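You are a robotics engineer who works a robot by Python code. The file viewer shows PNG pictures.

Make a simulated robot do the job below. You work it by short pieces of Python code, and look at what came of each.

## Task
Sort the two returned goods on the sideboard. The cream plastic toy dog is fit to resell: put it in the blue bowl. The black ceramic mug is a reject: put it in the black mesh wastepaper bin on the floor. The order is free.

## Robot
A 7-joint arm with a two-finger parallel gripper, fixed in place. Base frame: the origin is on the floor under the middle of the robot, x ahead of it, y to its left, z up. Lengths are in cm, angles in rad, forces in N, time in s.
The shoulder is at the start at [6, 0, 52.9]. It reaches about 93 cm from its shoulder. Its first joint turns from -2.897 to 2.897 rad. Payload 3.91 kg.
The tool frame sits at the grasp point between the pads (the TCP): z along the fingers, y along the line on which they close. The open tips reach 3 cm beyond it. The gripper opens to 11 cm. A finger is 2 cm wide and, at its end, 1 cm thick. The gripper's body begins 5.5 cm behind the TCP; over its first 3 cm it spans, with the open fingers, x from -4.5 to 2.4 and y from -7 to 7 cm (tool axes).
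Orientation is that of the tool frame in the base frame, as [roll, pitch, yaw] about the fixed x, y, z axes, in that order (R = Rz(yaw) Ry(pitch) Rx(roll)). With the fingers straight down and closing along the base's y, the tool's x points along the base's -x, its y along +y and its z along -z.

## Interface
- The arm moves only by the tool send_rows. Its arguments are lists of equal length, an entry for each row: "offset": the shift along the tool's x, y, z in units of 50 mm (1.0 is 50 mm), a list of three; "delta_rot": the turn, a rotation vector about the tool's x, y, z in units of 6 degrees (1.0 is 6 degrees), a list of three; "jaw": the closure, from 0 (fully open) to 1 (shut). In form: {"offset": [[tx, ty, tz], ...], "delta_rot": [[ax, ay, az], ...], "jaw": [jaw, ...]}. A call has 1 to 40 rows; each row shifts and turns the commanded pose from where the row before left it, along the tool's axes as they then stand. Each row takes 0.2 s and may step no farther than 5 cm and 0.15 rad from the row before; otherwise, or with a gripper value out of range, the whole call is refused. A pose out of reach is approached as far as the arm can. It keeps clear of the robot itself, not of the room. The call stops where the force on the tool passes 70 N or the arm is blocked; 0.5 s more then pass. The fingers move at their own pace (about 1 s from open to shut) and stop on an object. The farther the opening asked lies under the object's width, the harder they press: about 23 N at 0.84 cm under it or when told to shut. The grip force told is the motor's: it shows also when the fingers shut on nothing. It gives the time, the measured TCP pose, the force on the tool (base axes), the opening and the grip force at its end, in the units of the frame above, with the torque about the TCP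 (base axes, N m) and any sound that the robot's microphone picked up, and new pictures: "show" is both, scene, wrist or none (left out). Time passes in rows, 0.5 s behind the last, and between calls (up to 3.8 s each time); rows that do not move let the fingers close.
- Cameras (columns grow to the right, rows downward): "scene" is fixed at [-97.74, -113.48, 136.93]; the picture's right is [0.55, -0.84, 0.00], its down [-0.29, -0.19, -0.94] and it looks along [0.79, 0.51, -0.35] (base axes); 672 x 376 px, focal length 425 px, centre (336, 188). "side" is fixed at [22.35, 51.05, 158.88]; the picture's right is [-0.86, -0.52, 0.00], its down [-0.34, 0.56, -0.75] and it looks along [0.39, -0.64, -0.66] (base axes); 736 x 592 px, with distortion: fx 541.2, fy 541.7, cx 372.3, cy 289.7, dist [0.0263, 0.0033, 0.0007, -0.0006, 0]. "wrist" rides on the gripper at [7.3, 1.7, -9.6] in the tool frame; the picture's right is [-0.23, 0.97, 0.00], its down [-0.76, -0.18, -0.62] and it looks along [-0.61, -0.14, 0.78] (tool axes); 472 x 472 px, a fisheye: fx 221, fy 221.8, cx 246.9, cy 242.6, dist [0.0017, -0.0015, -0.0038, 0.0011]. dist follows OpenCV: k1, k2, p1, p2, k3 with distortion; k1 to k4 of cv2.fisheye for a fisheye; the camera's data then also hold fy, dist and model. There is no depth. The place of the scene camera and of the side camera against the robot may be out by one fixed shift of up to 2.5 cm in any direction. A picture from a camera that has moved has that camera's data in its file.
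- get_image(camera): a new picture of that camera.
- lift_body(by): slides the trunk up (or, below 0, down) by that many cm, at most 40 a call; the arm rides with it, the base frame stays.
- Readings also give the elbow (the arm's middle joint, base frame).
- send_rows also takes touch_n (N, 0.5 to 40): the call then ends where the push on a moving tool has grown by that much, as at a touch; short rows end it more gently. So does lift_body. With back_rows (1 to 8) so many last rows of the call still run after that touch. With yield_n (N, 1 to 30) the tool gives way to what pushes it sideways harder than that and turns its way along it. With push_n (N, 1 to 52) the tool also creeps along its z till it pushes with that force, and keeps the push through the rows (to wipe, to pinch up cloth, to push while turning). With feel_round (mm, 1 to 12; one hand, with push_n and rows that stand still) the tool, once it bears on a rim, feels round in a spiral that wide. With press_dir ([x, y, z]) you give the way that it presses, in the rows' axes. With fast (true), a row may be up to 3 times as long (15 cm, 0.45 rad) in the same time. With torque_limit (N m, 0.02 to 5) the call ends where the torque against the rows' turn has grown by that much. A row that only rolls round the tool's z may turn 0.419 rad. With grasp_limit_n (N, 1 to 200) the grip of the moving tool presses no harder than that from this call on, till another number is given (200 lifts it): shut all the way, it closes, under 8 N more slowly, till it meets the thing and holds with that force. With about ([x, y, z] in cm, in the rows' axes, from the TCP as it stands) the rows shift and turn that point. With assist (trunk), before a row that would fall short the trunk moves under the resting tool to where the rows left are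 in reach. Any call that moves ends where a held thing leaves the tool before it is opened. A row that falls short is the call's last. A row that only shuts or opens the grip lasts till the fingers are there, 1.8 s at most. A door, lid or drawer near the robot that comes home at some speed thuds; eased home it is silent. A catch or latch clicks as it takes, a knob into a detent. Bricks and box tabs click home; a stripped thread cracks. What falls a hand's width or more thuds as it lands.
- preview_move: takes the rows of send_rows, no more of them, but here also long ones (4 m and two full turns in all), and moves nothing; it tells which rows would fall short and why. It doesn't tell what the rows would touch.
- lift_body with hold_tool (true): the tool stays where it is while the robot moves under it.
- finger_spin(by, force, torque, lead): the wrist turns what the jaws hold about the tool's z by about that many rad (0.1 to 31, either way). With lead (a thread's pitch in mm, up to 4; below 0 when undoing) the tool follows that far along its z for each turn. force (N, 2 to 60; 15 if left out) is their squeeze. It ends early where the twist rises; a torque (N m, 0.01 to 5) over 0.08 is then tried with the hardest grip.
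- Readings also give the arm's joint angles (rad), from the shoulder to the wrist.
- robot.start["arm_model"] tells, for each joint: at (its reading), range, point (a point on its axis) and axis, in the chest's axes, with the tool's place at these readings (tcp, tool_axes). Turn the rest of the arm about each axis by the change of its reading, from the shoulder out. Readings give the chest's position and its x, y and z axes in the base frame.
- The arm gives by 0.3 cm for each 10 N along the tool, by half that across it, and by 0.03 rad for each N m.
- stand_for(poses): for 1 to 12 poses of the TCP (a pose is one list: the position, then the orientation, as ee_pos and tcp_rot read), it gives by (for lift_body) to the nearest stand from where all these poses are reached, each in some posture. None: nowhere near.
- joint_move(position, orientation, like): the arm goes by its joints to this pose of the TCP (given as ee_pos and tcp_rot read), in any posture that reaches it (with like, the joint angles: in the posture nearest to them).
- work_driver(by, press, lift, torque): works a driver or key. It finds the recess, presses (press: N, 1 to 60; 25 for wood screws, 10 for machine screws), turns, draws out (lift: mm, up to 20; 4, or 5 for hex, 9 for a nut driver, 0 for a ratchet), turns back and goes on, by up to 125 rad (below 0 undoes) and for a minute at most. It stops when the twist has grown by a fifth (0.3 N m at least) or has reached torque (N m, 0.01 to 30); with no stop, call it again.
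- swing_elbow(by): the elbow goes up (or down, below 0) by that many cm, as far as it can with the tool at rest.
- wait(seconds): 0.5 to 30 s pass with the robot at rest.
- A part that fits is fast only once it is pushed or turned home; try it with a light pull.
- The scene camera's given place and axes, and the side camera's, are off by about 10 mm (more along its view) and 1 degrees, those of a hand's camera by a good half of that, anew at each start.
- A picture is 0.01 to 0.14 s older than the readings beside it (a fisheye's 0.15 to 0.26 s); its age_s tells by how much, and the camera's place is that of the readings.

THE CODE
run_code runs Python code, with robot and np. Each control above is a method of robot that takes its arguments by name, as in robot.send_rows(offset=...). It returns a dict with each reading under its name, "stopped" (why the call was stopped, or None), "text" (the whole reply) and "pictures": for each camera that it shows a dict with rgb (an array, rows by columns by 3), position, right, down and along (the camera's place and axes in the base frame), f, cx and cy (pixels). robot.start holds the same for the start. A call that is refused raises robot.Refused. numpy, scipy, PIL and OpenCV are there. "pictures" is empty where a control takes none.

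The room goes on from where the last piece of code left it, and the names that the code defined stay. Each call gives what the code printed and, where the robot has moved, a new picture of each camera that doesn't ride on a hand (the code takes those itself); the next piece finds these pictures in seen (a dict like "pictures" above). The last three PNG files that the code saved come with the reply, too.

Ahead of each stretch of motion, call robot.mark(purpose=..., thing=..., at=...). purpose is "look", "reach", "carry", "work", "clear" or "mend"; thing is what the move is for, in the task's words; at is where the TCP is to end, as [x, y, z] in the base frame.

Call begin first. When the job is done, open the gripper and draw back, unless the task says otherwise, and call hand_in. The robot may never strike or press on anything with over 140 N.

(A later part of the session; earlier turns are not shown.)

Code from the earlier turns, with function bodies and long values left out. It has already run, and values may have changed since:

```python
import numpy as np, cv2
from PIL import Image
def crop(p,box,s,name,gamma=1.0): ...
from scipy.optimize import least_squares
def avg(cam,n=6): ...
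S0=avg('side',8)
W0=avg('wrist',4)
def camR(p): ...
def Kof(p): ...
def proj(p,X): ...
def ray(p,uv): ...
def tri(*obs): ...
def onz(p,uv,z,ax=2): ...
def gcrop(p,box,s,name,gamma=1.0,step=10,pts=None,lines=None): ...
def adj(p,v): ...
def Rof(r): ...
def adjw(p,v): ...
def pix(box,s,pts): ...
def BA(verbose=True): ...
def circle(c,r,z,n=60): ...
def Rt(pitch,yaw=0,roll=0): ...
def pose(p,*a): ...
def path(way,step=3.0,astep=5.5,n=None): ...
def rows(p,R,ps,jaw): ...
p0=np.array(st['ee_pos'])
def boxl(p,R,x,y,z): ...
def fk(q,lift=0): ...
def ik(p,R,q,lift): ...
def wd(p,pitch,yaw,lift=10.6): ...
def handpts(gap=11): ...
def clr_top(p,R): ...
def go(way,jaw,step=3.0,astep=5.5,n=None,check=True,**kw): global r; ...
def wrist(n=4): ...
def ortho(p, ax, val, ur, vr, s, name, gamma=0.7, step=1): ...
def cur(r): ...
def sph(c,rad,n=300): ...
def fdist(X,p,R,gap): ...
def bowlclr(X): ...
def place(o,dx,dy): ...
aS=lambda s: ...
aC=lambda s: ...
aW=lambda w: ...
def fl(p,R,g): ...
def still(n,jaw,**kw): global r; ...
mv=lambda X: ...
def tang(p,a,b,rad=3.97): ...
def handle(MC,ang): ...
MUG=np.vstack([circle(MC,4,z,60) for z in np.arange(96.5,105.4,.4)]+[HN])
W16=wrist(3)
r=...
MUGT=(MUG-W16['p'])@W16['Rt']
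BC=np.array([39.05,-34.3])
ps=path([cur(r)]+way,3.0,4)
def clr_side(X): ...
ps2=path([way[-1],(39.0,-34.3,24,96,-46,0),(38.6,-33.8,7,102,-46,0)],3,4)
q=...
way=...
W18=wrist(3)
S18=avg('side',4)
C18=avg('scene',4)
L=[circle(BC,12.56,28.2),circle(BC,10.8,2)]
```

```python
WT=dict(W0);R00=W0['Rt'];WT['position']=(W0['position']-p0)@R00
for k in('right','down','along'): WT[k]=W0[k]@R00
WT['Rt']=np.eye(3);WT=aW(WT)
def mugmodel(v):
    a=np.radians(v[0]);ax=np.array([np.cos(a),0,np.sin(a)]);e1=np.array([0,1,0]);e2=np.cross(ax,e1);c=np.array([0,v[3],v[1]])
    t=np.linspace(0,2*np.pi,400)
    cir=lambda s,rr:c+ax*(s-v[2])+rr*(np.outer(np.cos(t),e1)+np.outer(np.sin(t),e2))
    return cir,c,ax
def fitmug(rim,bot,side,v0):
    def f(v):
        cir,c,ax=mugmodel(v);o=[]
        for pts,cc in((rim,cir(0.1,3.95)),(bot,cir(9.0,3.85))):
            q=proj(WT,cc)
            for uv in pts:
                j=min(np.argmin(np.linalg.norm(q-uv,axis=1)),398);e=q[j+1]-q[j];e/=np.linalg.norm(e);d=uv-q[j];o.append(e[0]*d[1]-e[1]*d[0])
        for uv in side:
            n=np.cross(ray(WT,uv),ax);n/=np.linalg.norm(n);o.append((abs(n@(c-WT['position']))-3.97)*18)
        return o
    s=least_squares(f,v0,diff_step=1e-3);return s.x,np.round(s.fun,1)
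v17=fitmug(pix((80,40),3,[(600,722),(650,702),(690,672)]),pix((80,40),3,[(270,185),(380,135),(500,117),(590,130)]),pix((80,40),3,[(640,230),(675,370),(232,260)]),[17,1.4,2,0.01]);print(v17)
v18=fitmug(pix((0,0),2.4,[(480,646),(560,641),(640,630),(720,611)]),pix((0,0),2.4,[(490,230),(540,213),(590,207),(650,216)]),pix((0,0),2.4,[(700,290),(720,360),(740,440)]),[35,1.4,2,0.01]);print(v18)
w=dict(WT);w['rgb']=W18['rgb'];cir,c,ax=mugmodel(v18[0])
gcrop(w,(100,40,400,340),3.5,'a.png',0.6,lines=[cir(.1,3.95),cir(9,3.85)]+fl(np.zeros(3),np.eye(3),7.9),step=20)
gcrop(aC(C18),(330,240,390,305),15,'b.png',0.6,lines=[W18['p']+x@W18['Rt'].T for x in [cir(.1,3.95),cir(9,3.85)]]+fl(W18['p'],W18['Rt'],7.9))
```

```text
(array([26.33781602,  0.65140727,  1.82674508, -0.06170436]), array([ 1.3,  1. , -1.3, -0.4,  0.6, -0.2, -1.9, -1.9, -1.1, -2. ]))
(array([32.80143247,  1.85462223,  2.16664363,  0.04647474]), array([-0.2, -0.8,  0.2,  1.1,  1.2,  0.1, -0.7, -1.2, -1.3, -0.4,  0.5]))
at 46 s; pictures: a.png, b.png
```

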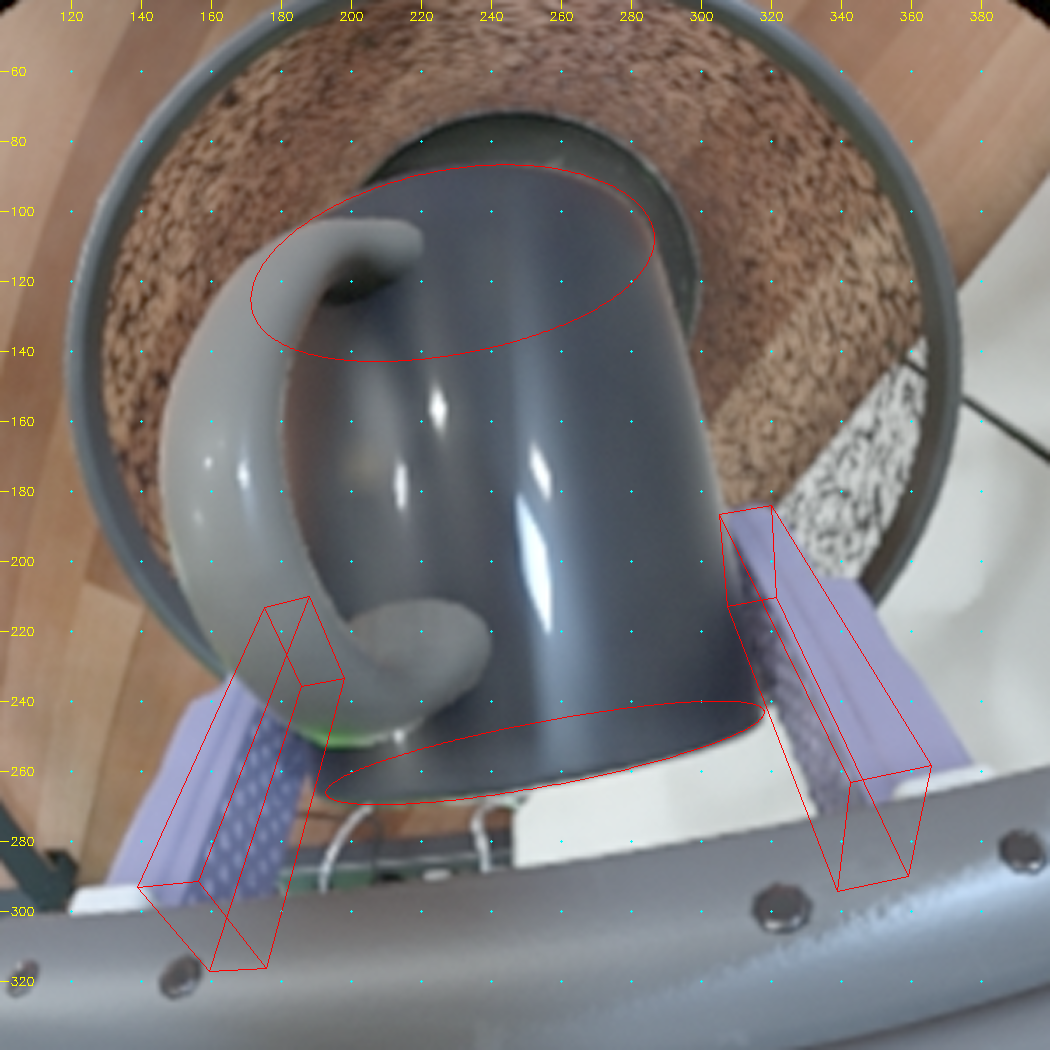

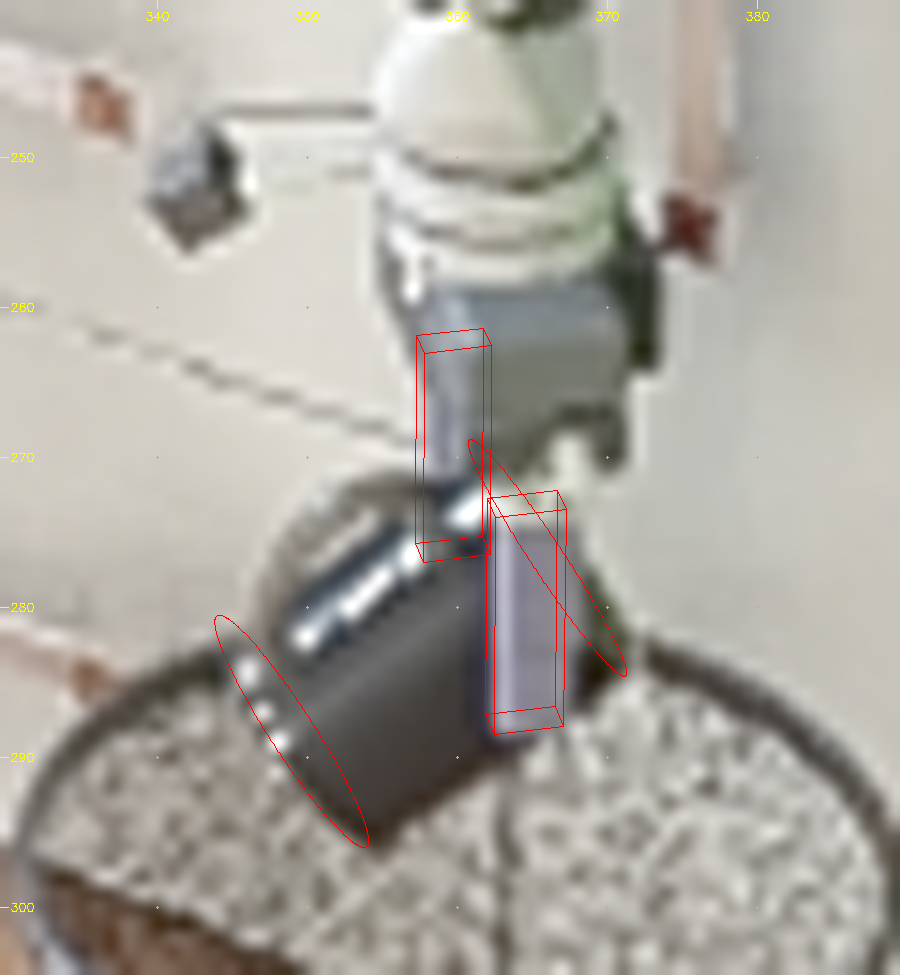

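```python
h=np.array([np.cos(np.radians(46)),-np.sin(np.radians(46))]); lat=np.array([-h[1],h[0]])
def bp(o,z,pt): return list(BC+o*h-0.3*lat)+[z,pt,-46,0]
H=handpts(8)
for w_ in [bp(-.3,26,97),bp(-1.2,11.5,100),bp(-1.2,8,100),bp(1,6,100)]:
    X=np.array(w_[:3])+H@Rt(*w_[3:]).T; m=X[:,2]<29.5
    print(np.round(w_,1),(10.6+np.clip(X[m,2],0,28)/28*1.8-np.linalg.norm(X[m,:2]-BC,axis=1)).min().round(1))
robot.mark(purpose='carry',thing='black ceramic mug',at=np.round(bp(1,6.2,100)[:3],1).tolist())
go([bp(-.3,26,97),bp(-1.2,11.5,100)],1,2.4,4)
W19=wrist(3); C19=avg('scene',4)
gcrop(aW(W19),(0,0,472,472),2.4,'a.png',0.6,step=20)
gcrop(aC(C19),(300,250,420,376),8,'c.png',0.6,step=20)
if r['stopped'] is None and r['grip_force']>15 and r['finger_gap']>7.5:
    go([bp(-1.2,7.3,100)],1,0.5,4,touch_n=2.5)
    W20=wrist(3); C20=avg('scene',4)
    gcrop(aW(W20),(0,0,472,472),2.4,'b.png',0.6,step=20)
    gcrop(aC(C20),(300,250,420,376),8,'c.png',0.6,step=20)
```

```text
[ 38.6 -34.3  26.   97.  -46.    0. ] 6.3
[ 38.  -33.6  11.5 100.  -46.    0. ] 2.5
[ 38.  -33.6   8.  100.  -46.    0. ] 2.3
[ 39.5 -35.2   6.  100.  -46.    0. ] 4.0
t: 48.9
ee_pos: [37.99, -33.59, 11.39]
tcp_rot: [-3.138, -0.171, 2.336]
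force: [0.4, 0.9, -3.1]
wrist_torque: [-0.09, -0.11, -0.01]
finger_gap: 7.89
grip_force: 23.0
joint angles: [0.623, 1.464, -0.244, 1.449, 0.597, 0.476, -0.433]
elbow: [36.01, -22.69, 63.64]
joints allow a turn about the tool's z of: [3.84, -3.665]
trunk travel left (down, up): [-18.9, 0.1]
chest position: [0.14, -0.08, 63.25]
chest axes: [[1.0, 0.0, -0.0026], [0.0, 1.0, 0.0015], [0.0026, -0.0015, 1.0]]
now [ 37.99 -33.59  11.39  99.8  -46.12   0.  ] stopped None
t: 51.3
ee_pos: [38.03, -33.9, 8.43]
tcp_rot: [-3.138, -0.179, 2.338]
force: [-1.1, -0.2, -2.8]
wrist_torque: [-0.09, -0.11, -0.01]
finger_gap: 7.89
grip_force: 22.8
joint angles: [0.634, 1.548, -0.243, 1.356, 0.592, 0.49, -0.417]
elbow: [35.68, -22.99, 60.55]
joints allow a turn about the tool's z of: [3.665, -3.665]
trunk travel left (down, up): [-18.8, 0.2]
chest position: [0.14, -0.08, 63.24]
chest axes: [[1.0, 0.0, -0.0026], [0.0, 1.0, 0.0016], [0.0026, -0.0016, 1.0]]
stopped in row 9: the force on the tool changed by as much as was asked; the commanded pose now lies on the row's line, as far along as the tool got
now [ 38.03 -33.9    8.43 100.26 -46.01   0.  ] stopped stopped in row 9: the force on the tool changed by as much as was asked; the commanded pose now lies on the row's line, as far along as the tool got
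at 51 s; pictures: scene, side, a.png, b.png, c.png
```

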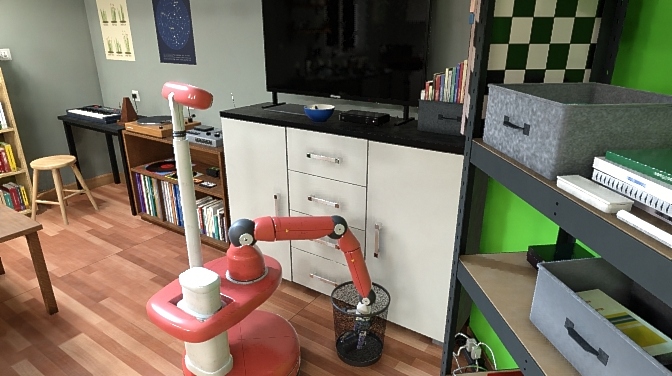

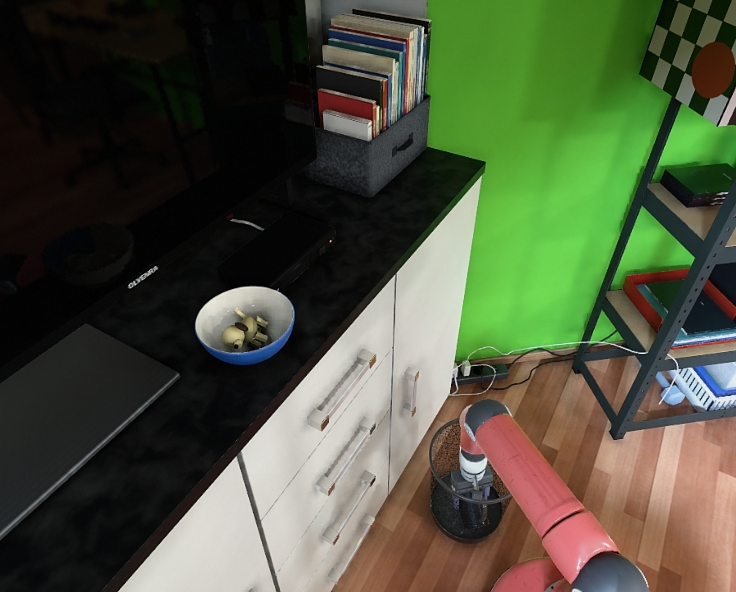

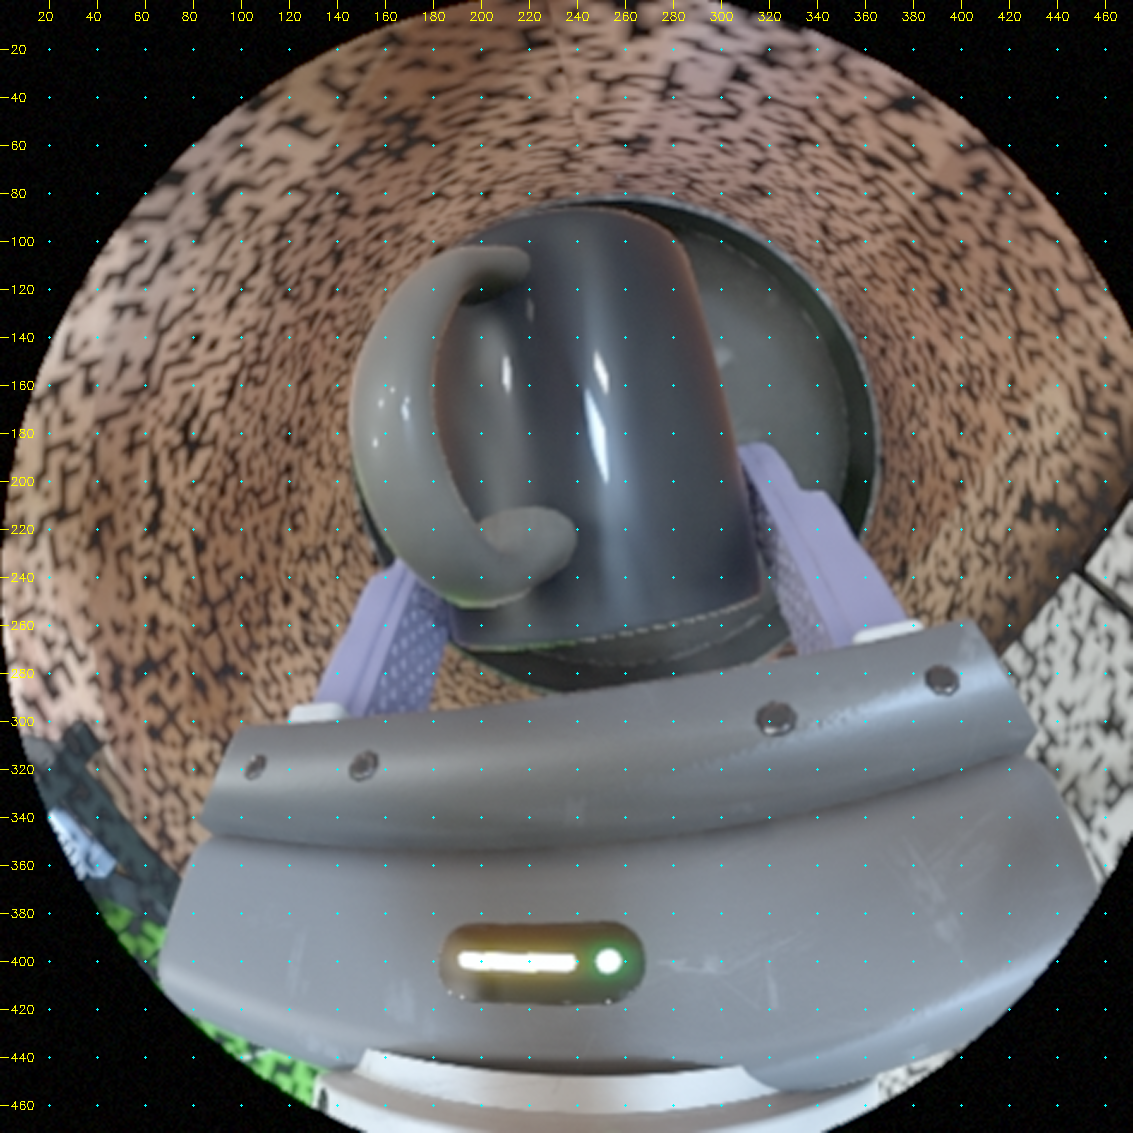

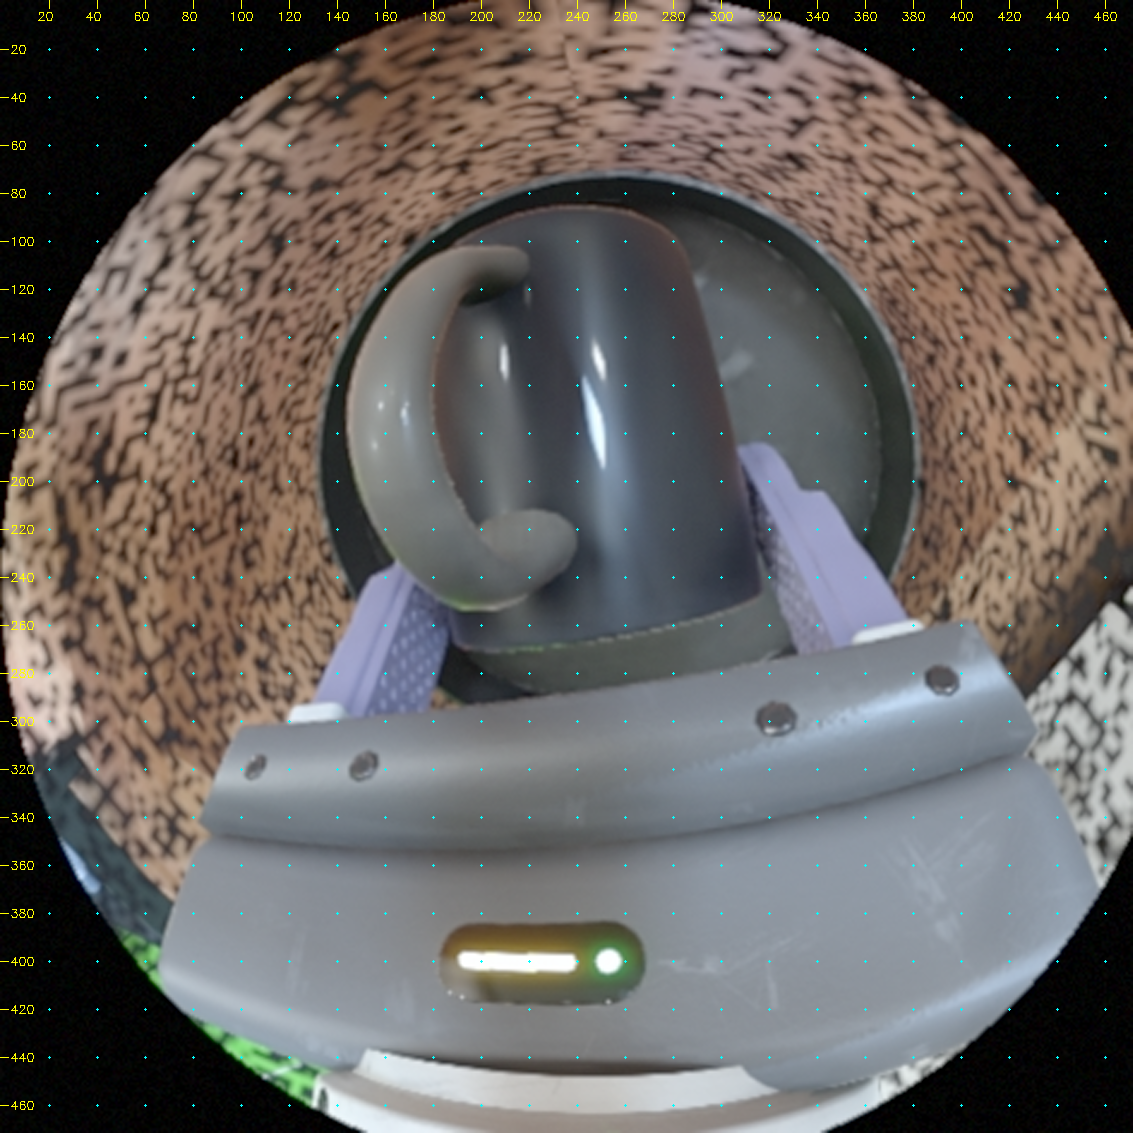

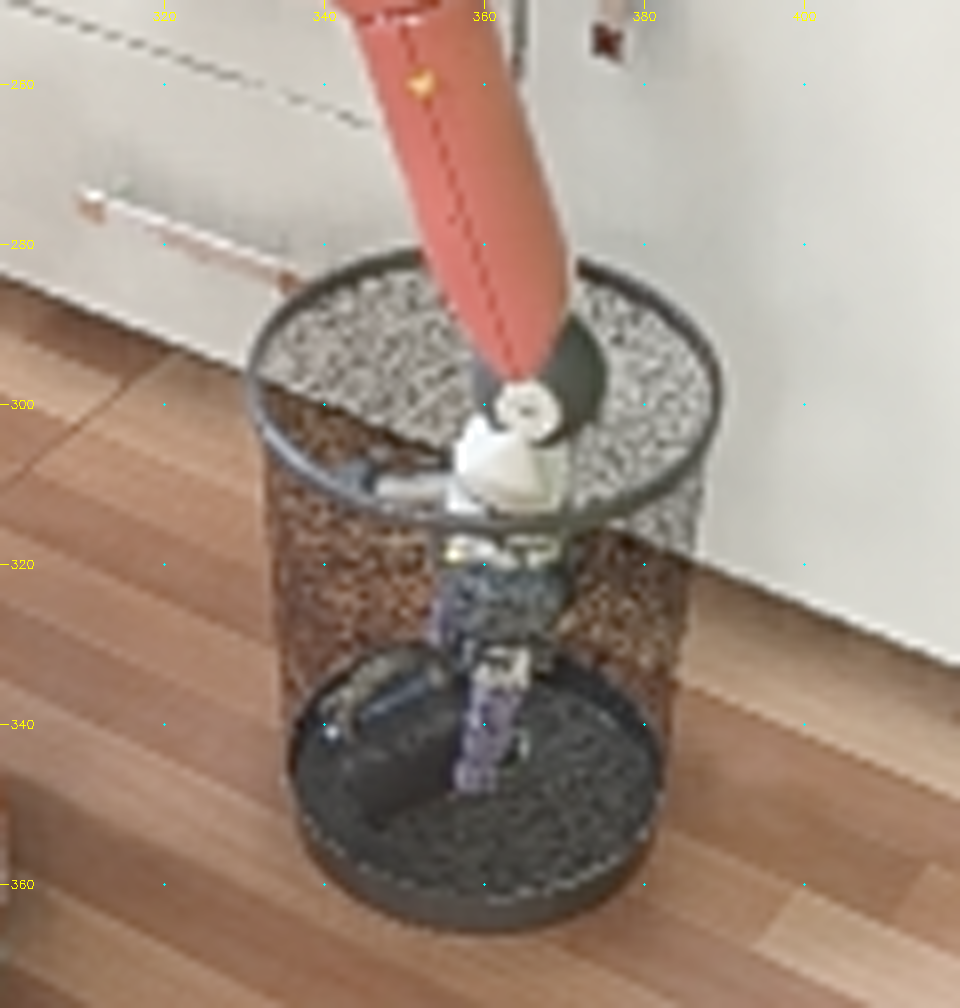

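```python
go([bp(0.1,7.3,101),bp(0.9,6.0,102)],1,0.45,4,touch_n=9)
W21=wrist(3); C21=avg('scene',4)
gcrop(aW(W21),(0,0,472,472),2.4,'a.png',0.6,step=20)
gcrop(aC(C21),(300,250,420,376),8,'b.png',0.6,step=20)
```

```text
t: 53.3
ee_pos: [39.39, -35.08, 6.11]
tcp_rot: [3.136, -0.212, 2.339]
force: [1.4, 0.0, 1.5]
wrist_torque: [0.11, 0.05, -0.03]
finger_gap: 7.89
grip_force: 23.2
joint angles: [0.632, 1.651, -0.279, 1.162, 0.572, 0.618, -0.351]
elbow: [34.98, -22.73, 56.61]
joints allow a turn about the tool's z of: [3.665, -3.491]
trunk travel left (down, up): [-18.8, 0.2]
chest position: [0.14, -0.07, 63.24]
chest axes: [[1.0, 0.0001, -0.0024], [-0.0001, 1.0, 0.0015], [0.0024, -0.0015, 1.0]]
now [ 39.39 -35.08   6.11 102.15 -46.05   0.  ] stopped None
at 53 s; pictures: scene, side, a.png, b.png
```

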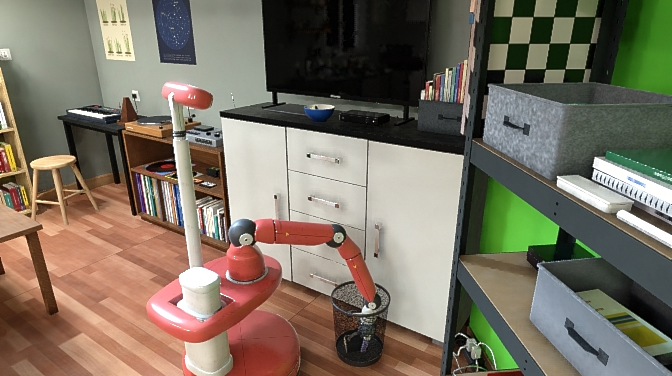

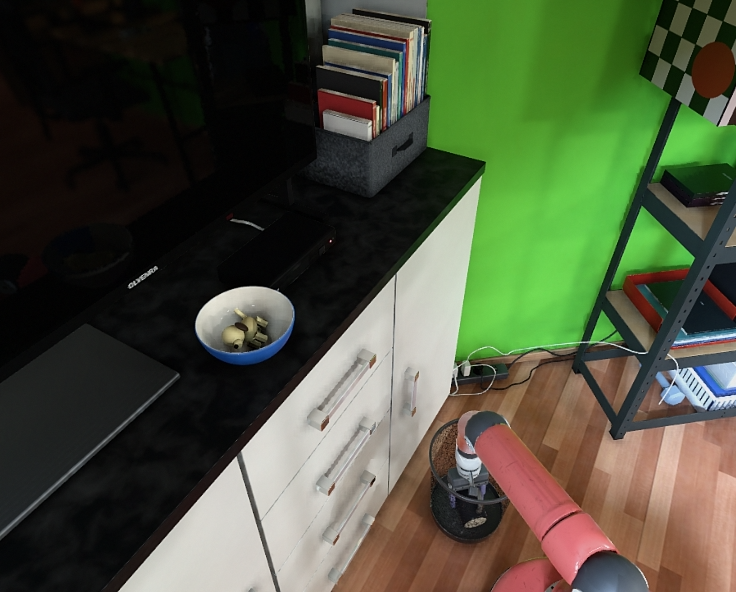

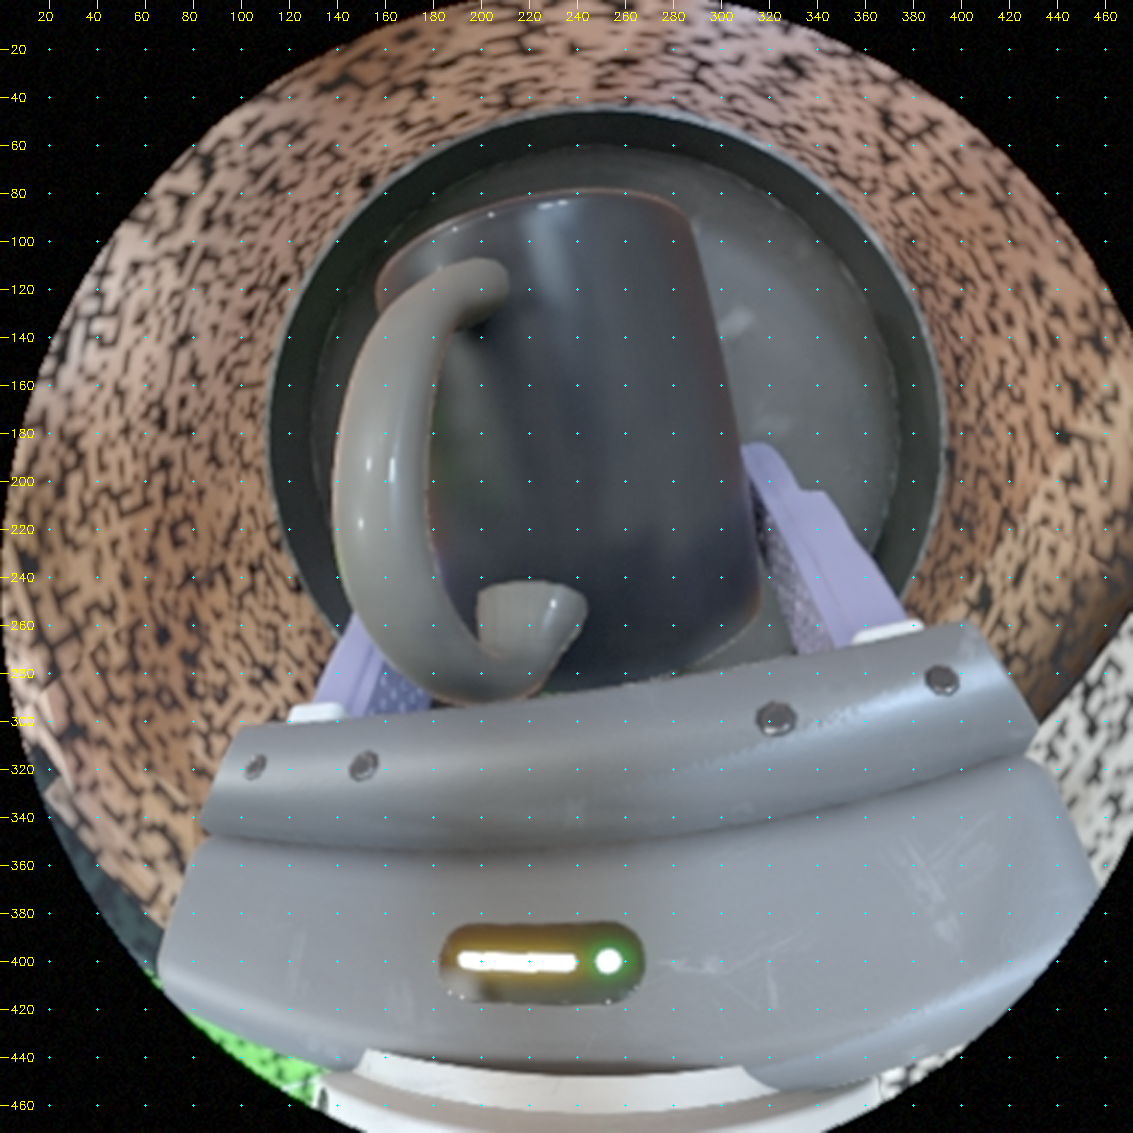

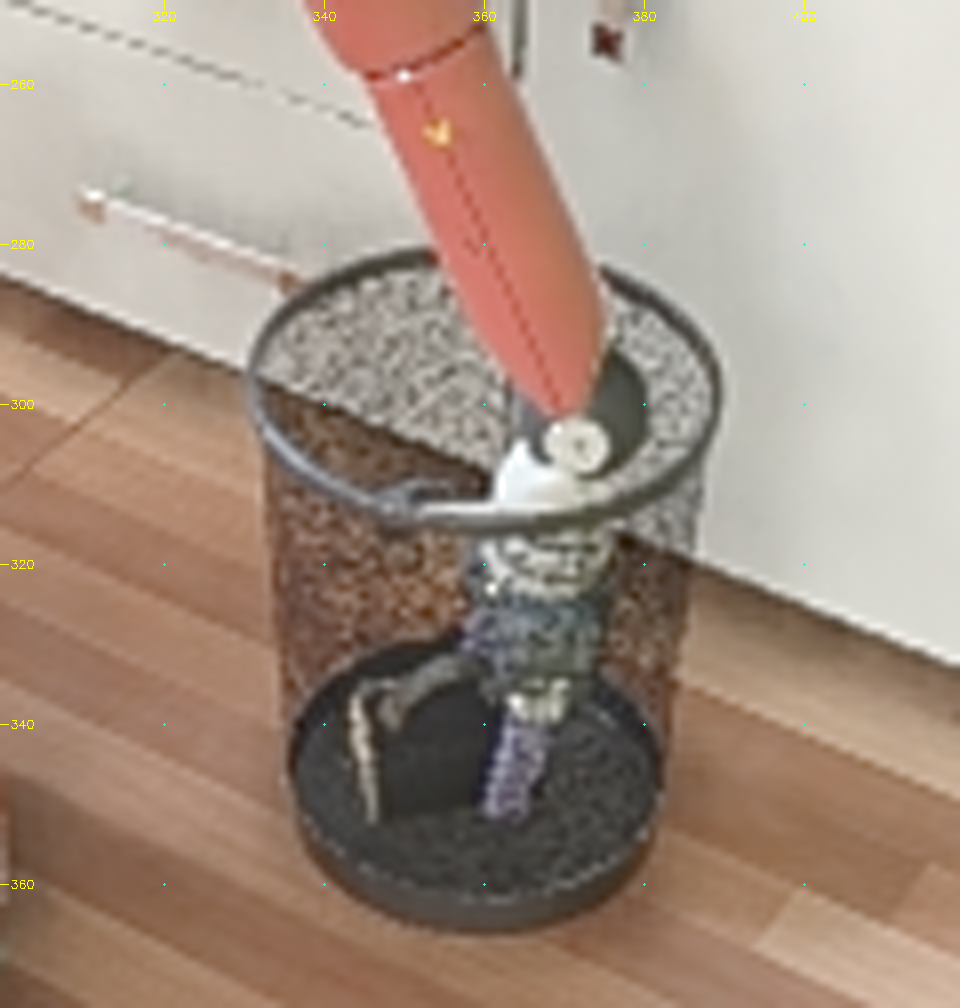

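```python
robot.mark(purpose='clear',thing='black ceramic mug',at=np.round(bp(.5,47,92)[:3],1).tolist())
r=robot.send_rows(offset=[[0,0,0]]*3,delta_rot=[[0,0,0]]*3,jaw=[.24,.15,0.0]); print(r['text'])
W22=wrist(2); gcrop(aW(W22),(0,0,472,472),2,'a.png',0.6,step=20)
if r['finger_gap']>10:
    go([bp(.9,14,100),bp(.6,30,95),bp(.5,47,92)],0,2.8,4)
    W23=wrist(3); S23=avg('side',4); C23=avg('scene',4)
    gcrop(aW(W23),(100,10,400,290),3.5,'b.png',0.5,step=20)
    gcrop(aC(C23),(300,220,420,376),7,'c.png',0.6,step=20)
```

```text
t: 55.5
ee_pos: [39.43, -35.19, 6.03]
tcp_rot: [3.137, -0.209, 2.337]
force: [0.1, 0.0, 0.5]
mean force: [0.2, 0.06, -0.09]
wrist_torque: [0.01, 0.01, 0.0]
finger_gap: 11.02
grip_force: 0.0
joint angles: [0.632, 1.656, -0.279, 1.157, 0.572, 0.618, -0.349]
elbow: [35.03, -22.44, 56.58]
joints allow a turn about the tool's z of: [3.665, -3.491]
trunk travel left (down, up): [-18.8, 0.2]
chest position: [0.13, -0.07, 63.25]
chest axes: [[1.0, 0.0, -0.0024], [0.0, 1.0, 0.0015], [0.0024, -0.0015, 1.0]]
t: 59.4
ee_pos: [39.41, -34.49, 47.17]
tcp_rot: [-3.136, -0.04, 2.342]
force: [-0.5, -0.3, 0.2]
wrist_torque: [0.01, 0.0, -0.02]
finger_gap: 11.02
grip_force: 0.1
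joint angles: [0.438, 0.648, -0.476, 1.868, 0.405, 0.764, -0.34]
elbow: [28.15, -12.3, 91.05]
joints allow a turn about the tool's z of: [3.84, -3.84]
trunk travel left (down, up): [-18.8, 0.2]
chest position: [0.11, -0.03, 63.24]
chest axes: [[1.0, 0.0, -0.002], [0.0, 1.0, 0.0008], [0.002, -0.0008, 1.0]]
now [ 39.41 -34.49  47.17  92.29 -45.8    0.  ] stopped None
at 59 s; pictures: scene, side, a.png, b.png, c.png
```

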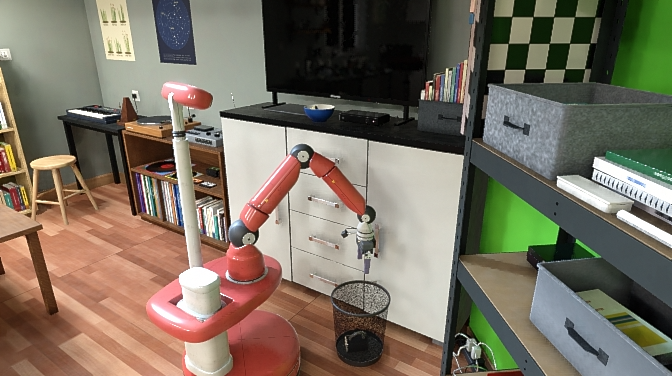

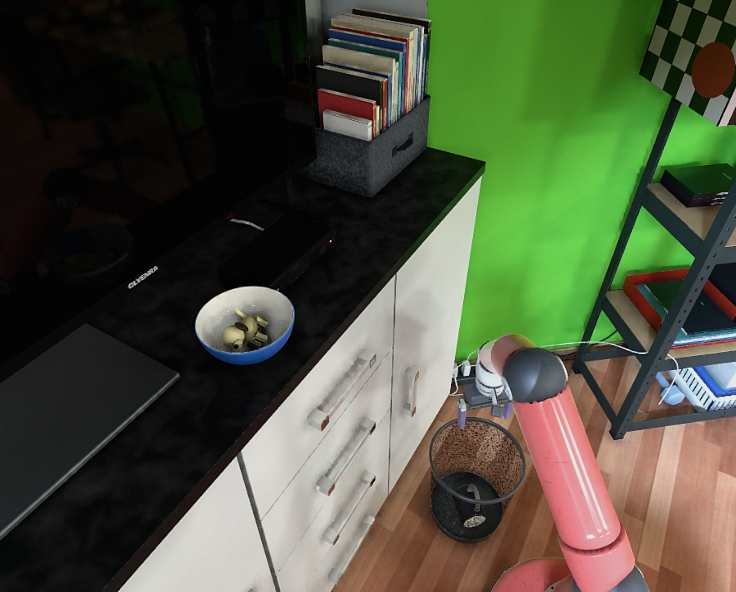

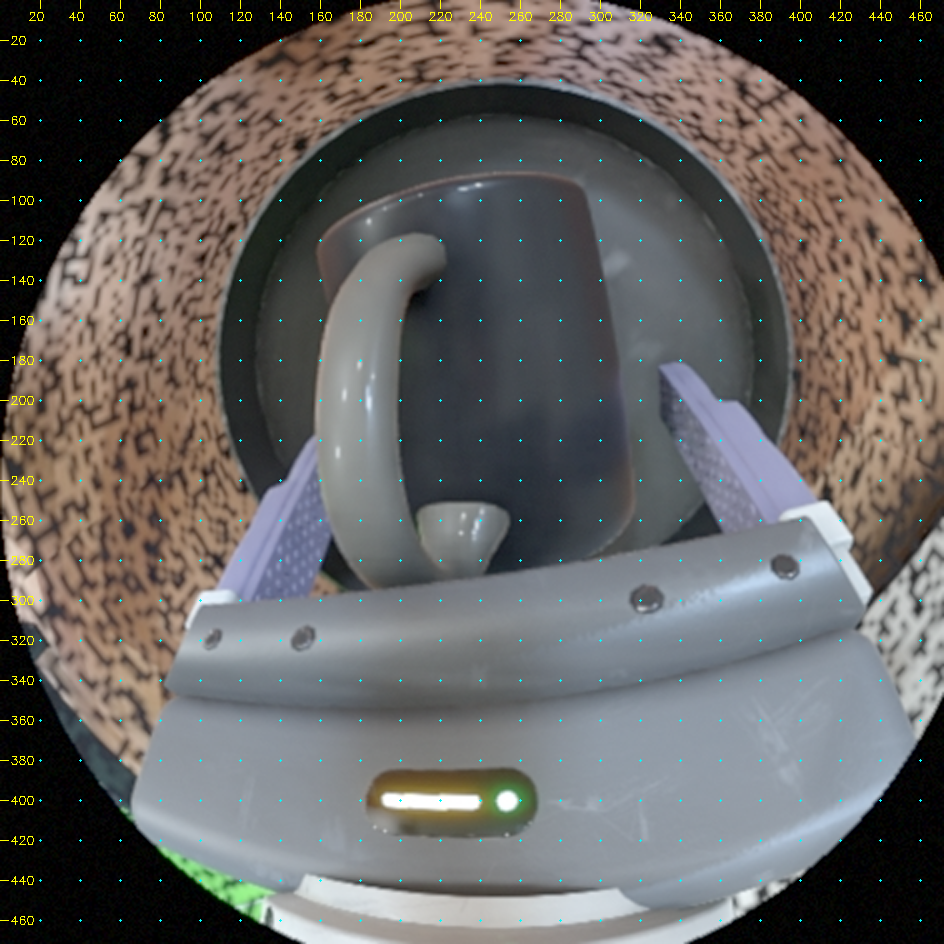

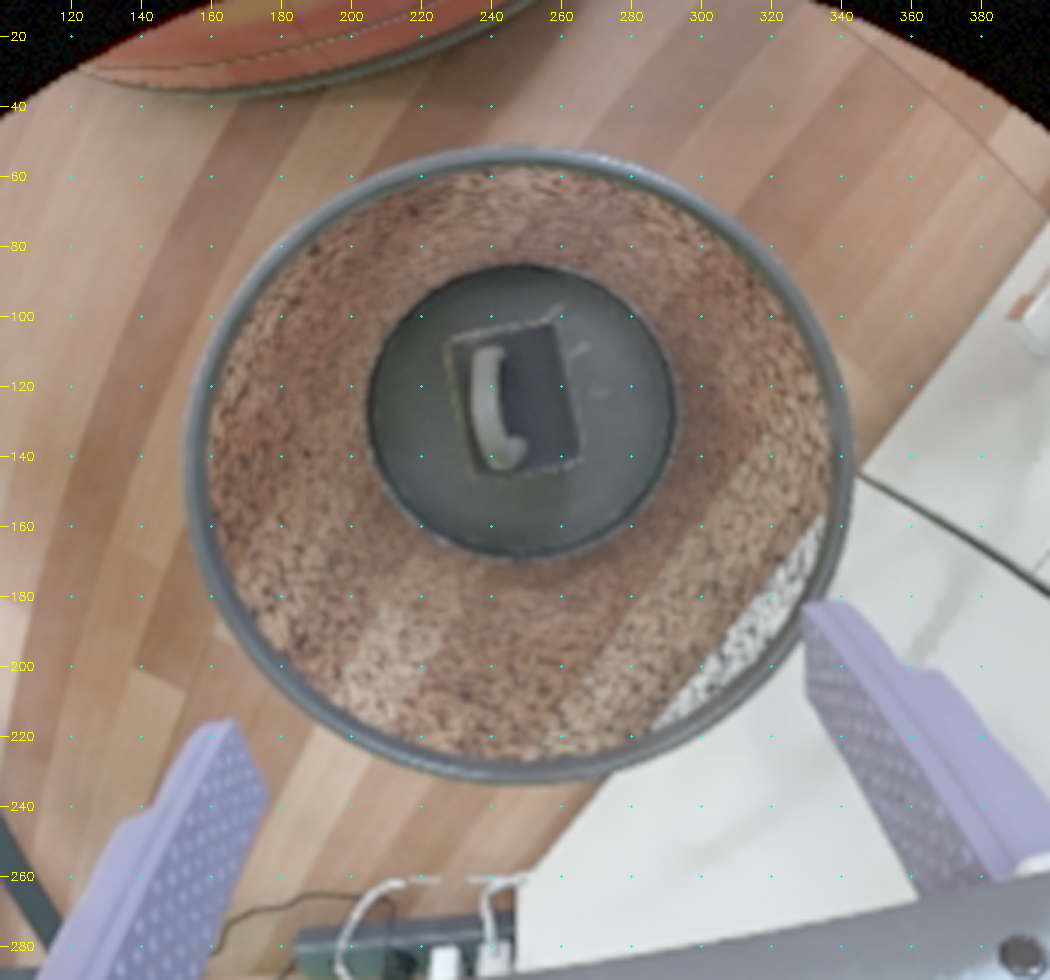

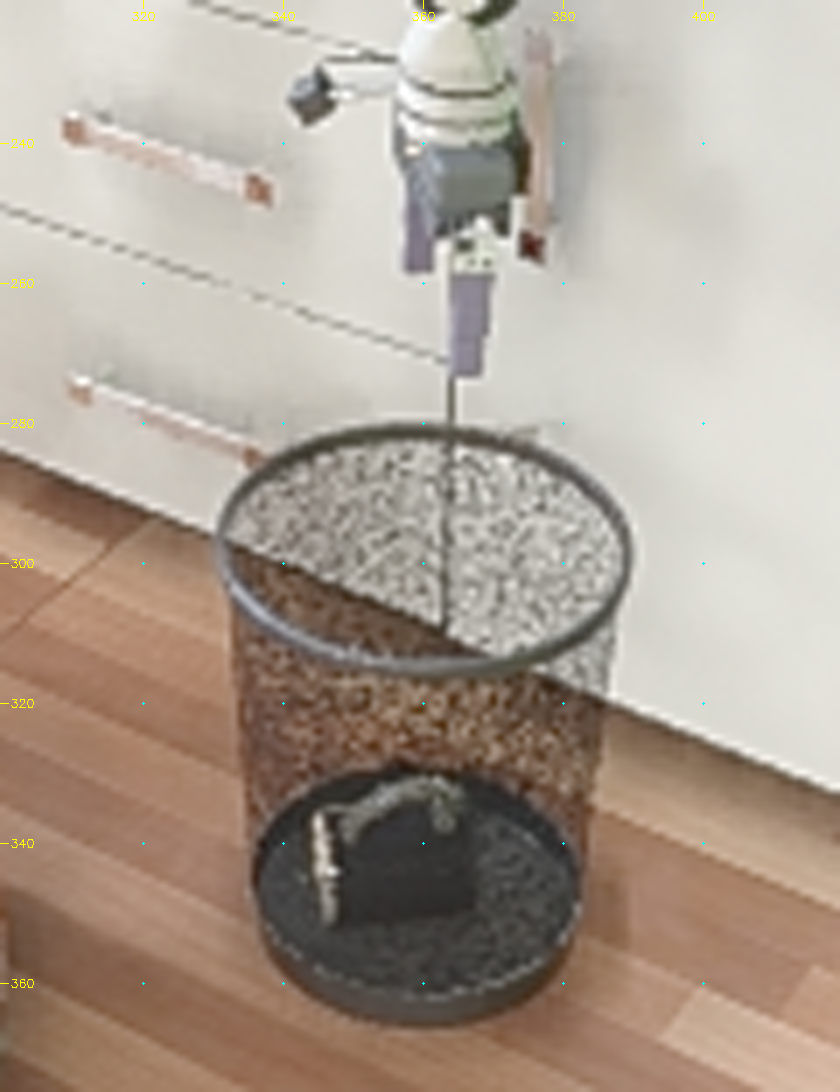

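```python
SE=avg('side',6)
a=np.hstack([S0['rgb'][0:560,100:540],SE['rgb'][0:560,100:540]])
Image.fromarray(cv2.resize(((a/255)**.55*255).astype(np.uint8),None,fx=1.7,fy=1.7,interpolation=cv2.INTER_CUBIC)).save('a.png')
for nm,b in dict(bowl=(190,282,230,368),books=(325,20,425,140),stb=(315,228,340,258),bin=(426,440,450,520),laptop=(120,340,185,410)).items():
    t=S0['rgb'][b[1]:b[3],b[0]:b[2]].astype(np.float32); im=SE['rgb'][b[1]-10:b[3]+10,b[0]-10:b[2]+10].astype(np.float32)
    _,mx,_,loc=cv2.minMaxLoc(cv2.matchTemplate(im,t,cv2.TM_CCOEFF_NORMED)); print(nm,round(mx,2),np.array(loc)-10)
```

```text
bowl 0.99 [0 0]
books 1.0 [0 0]
stb 1.0 [0 0]
bin 0.99 [0 0]
laptop 1.0 [0 0]
at 59 s; pictures: a.png
```

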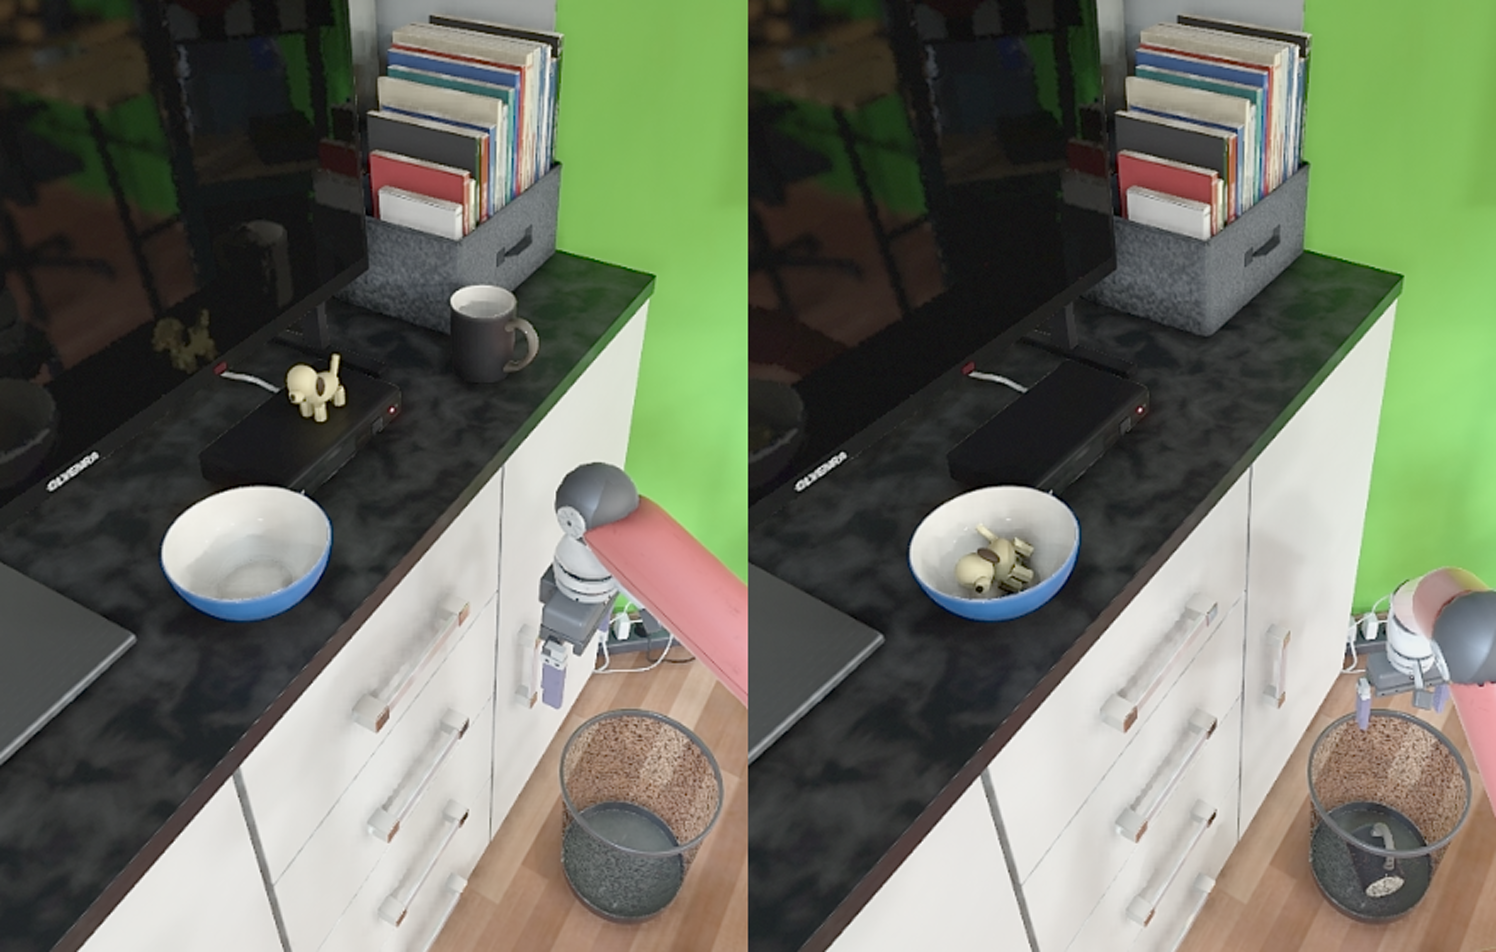

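Request:
hand_in()

```text
Handed in.
```

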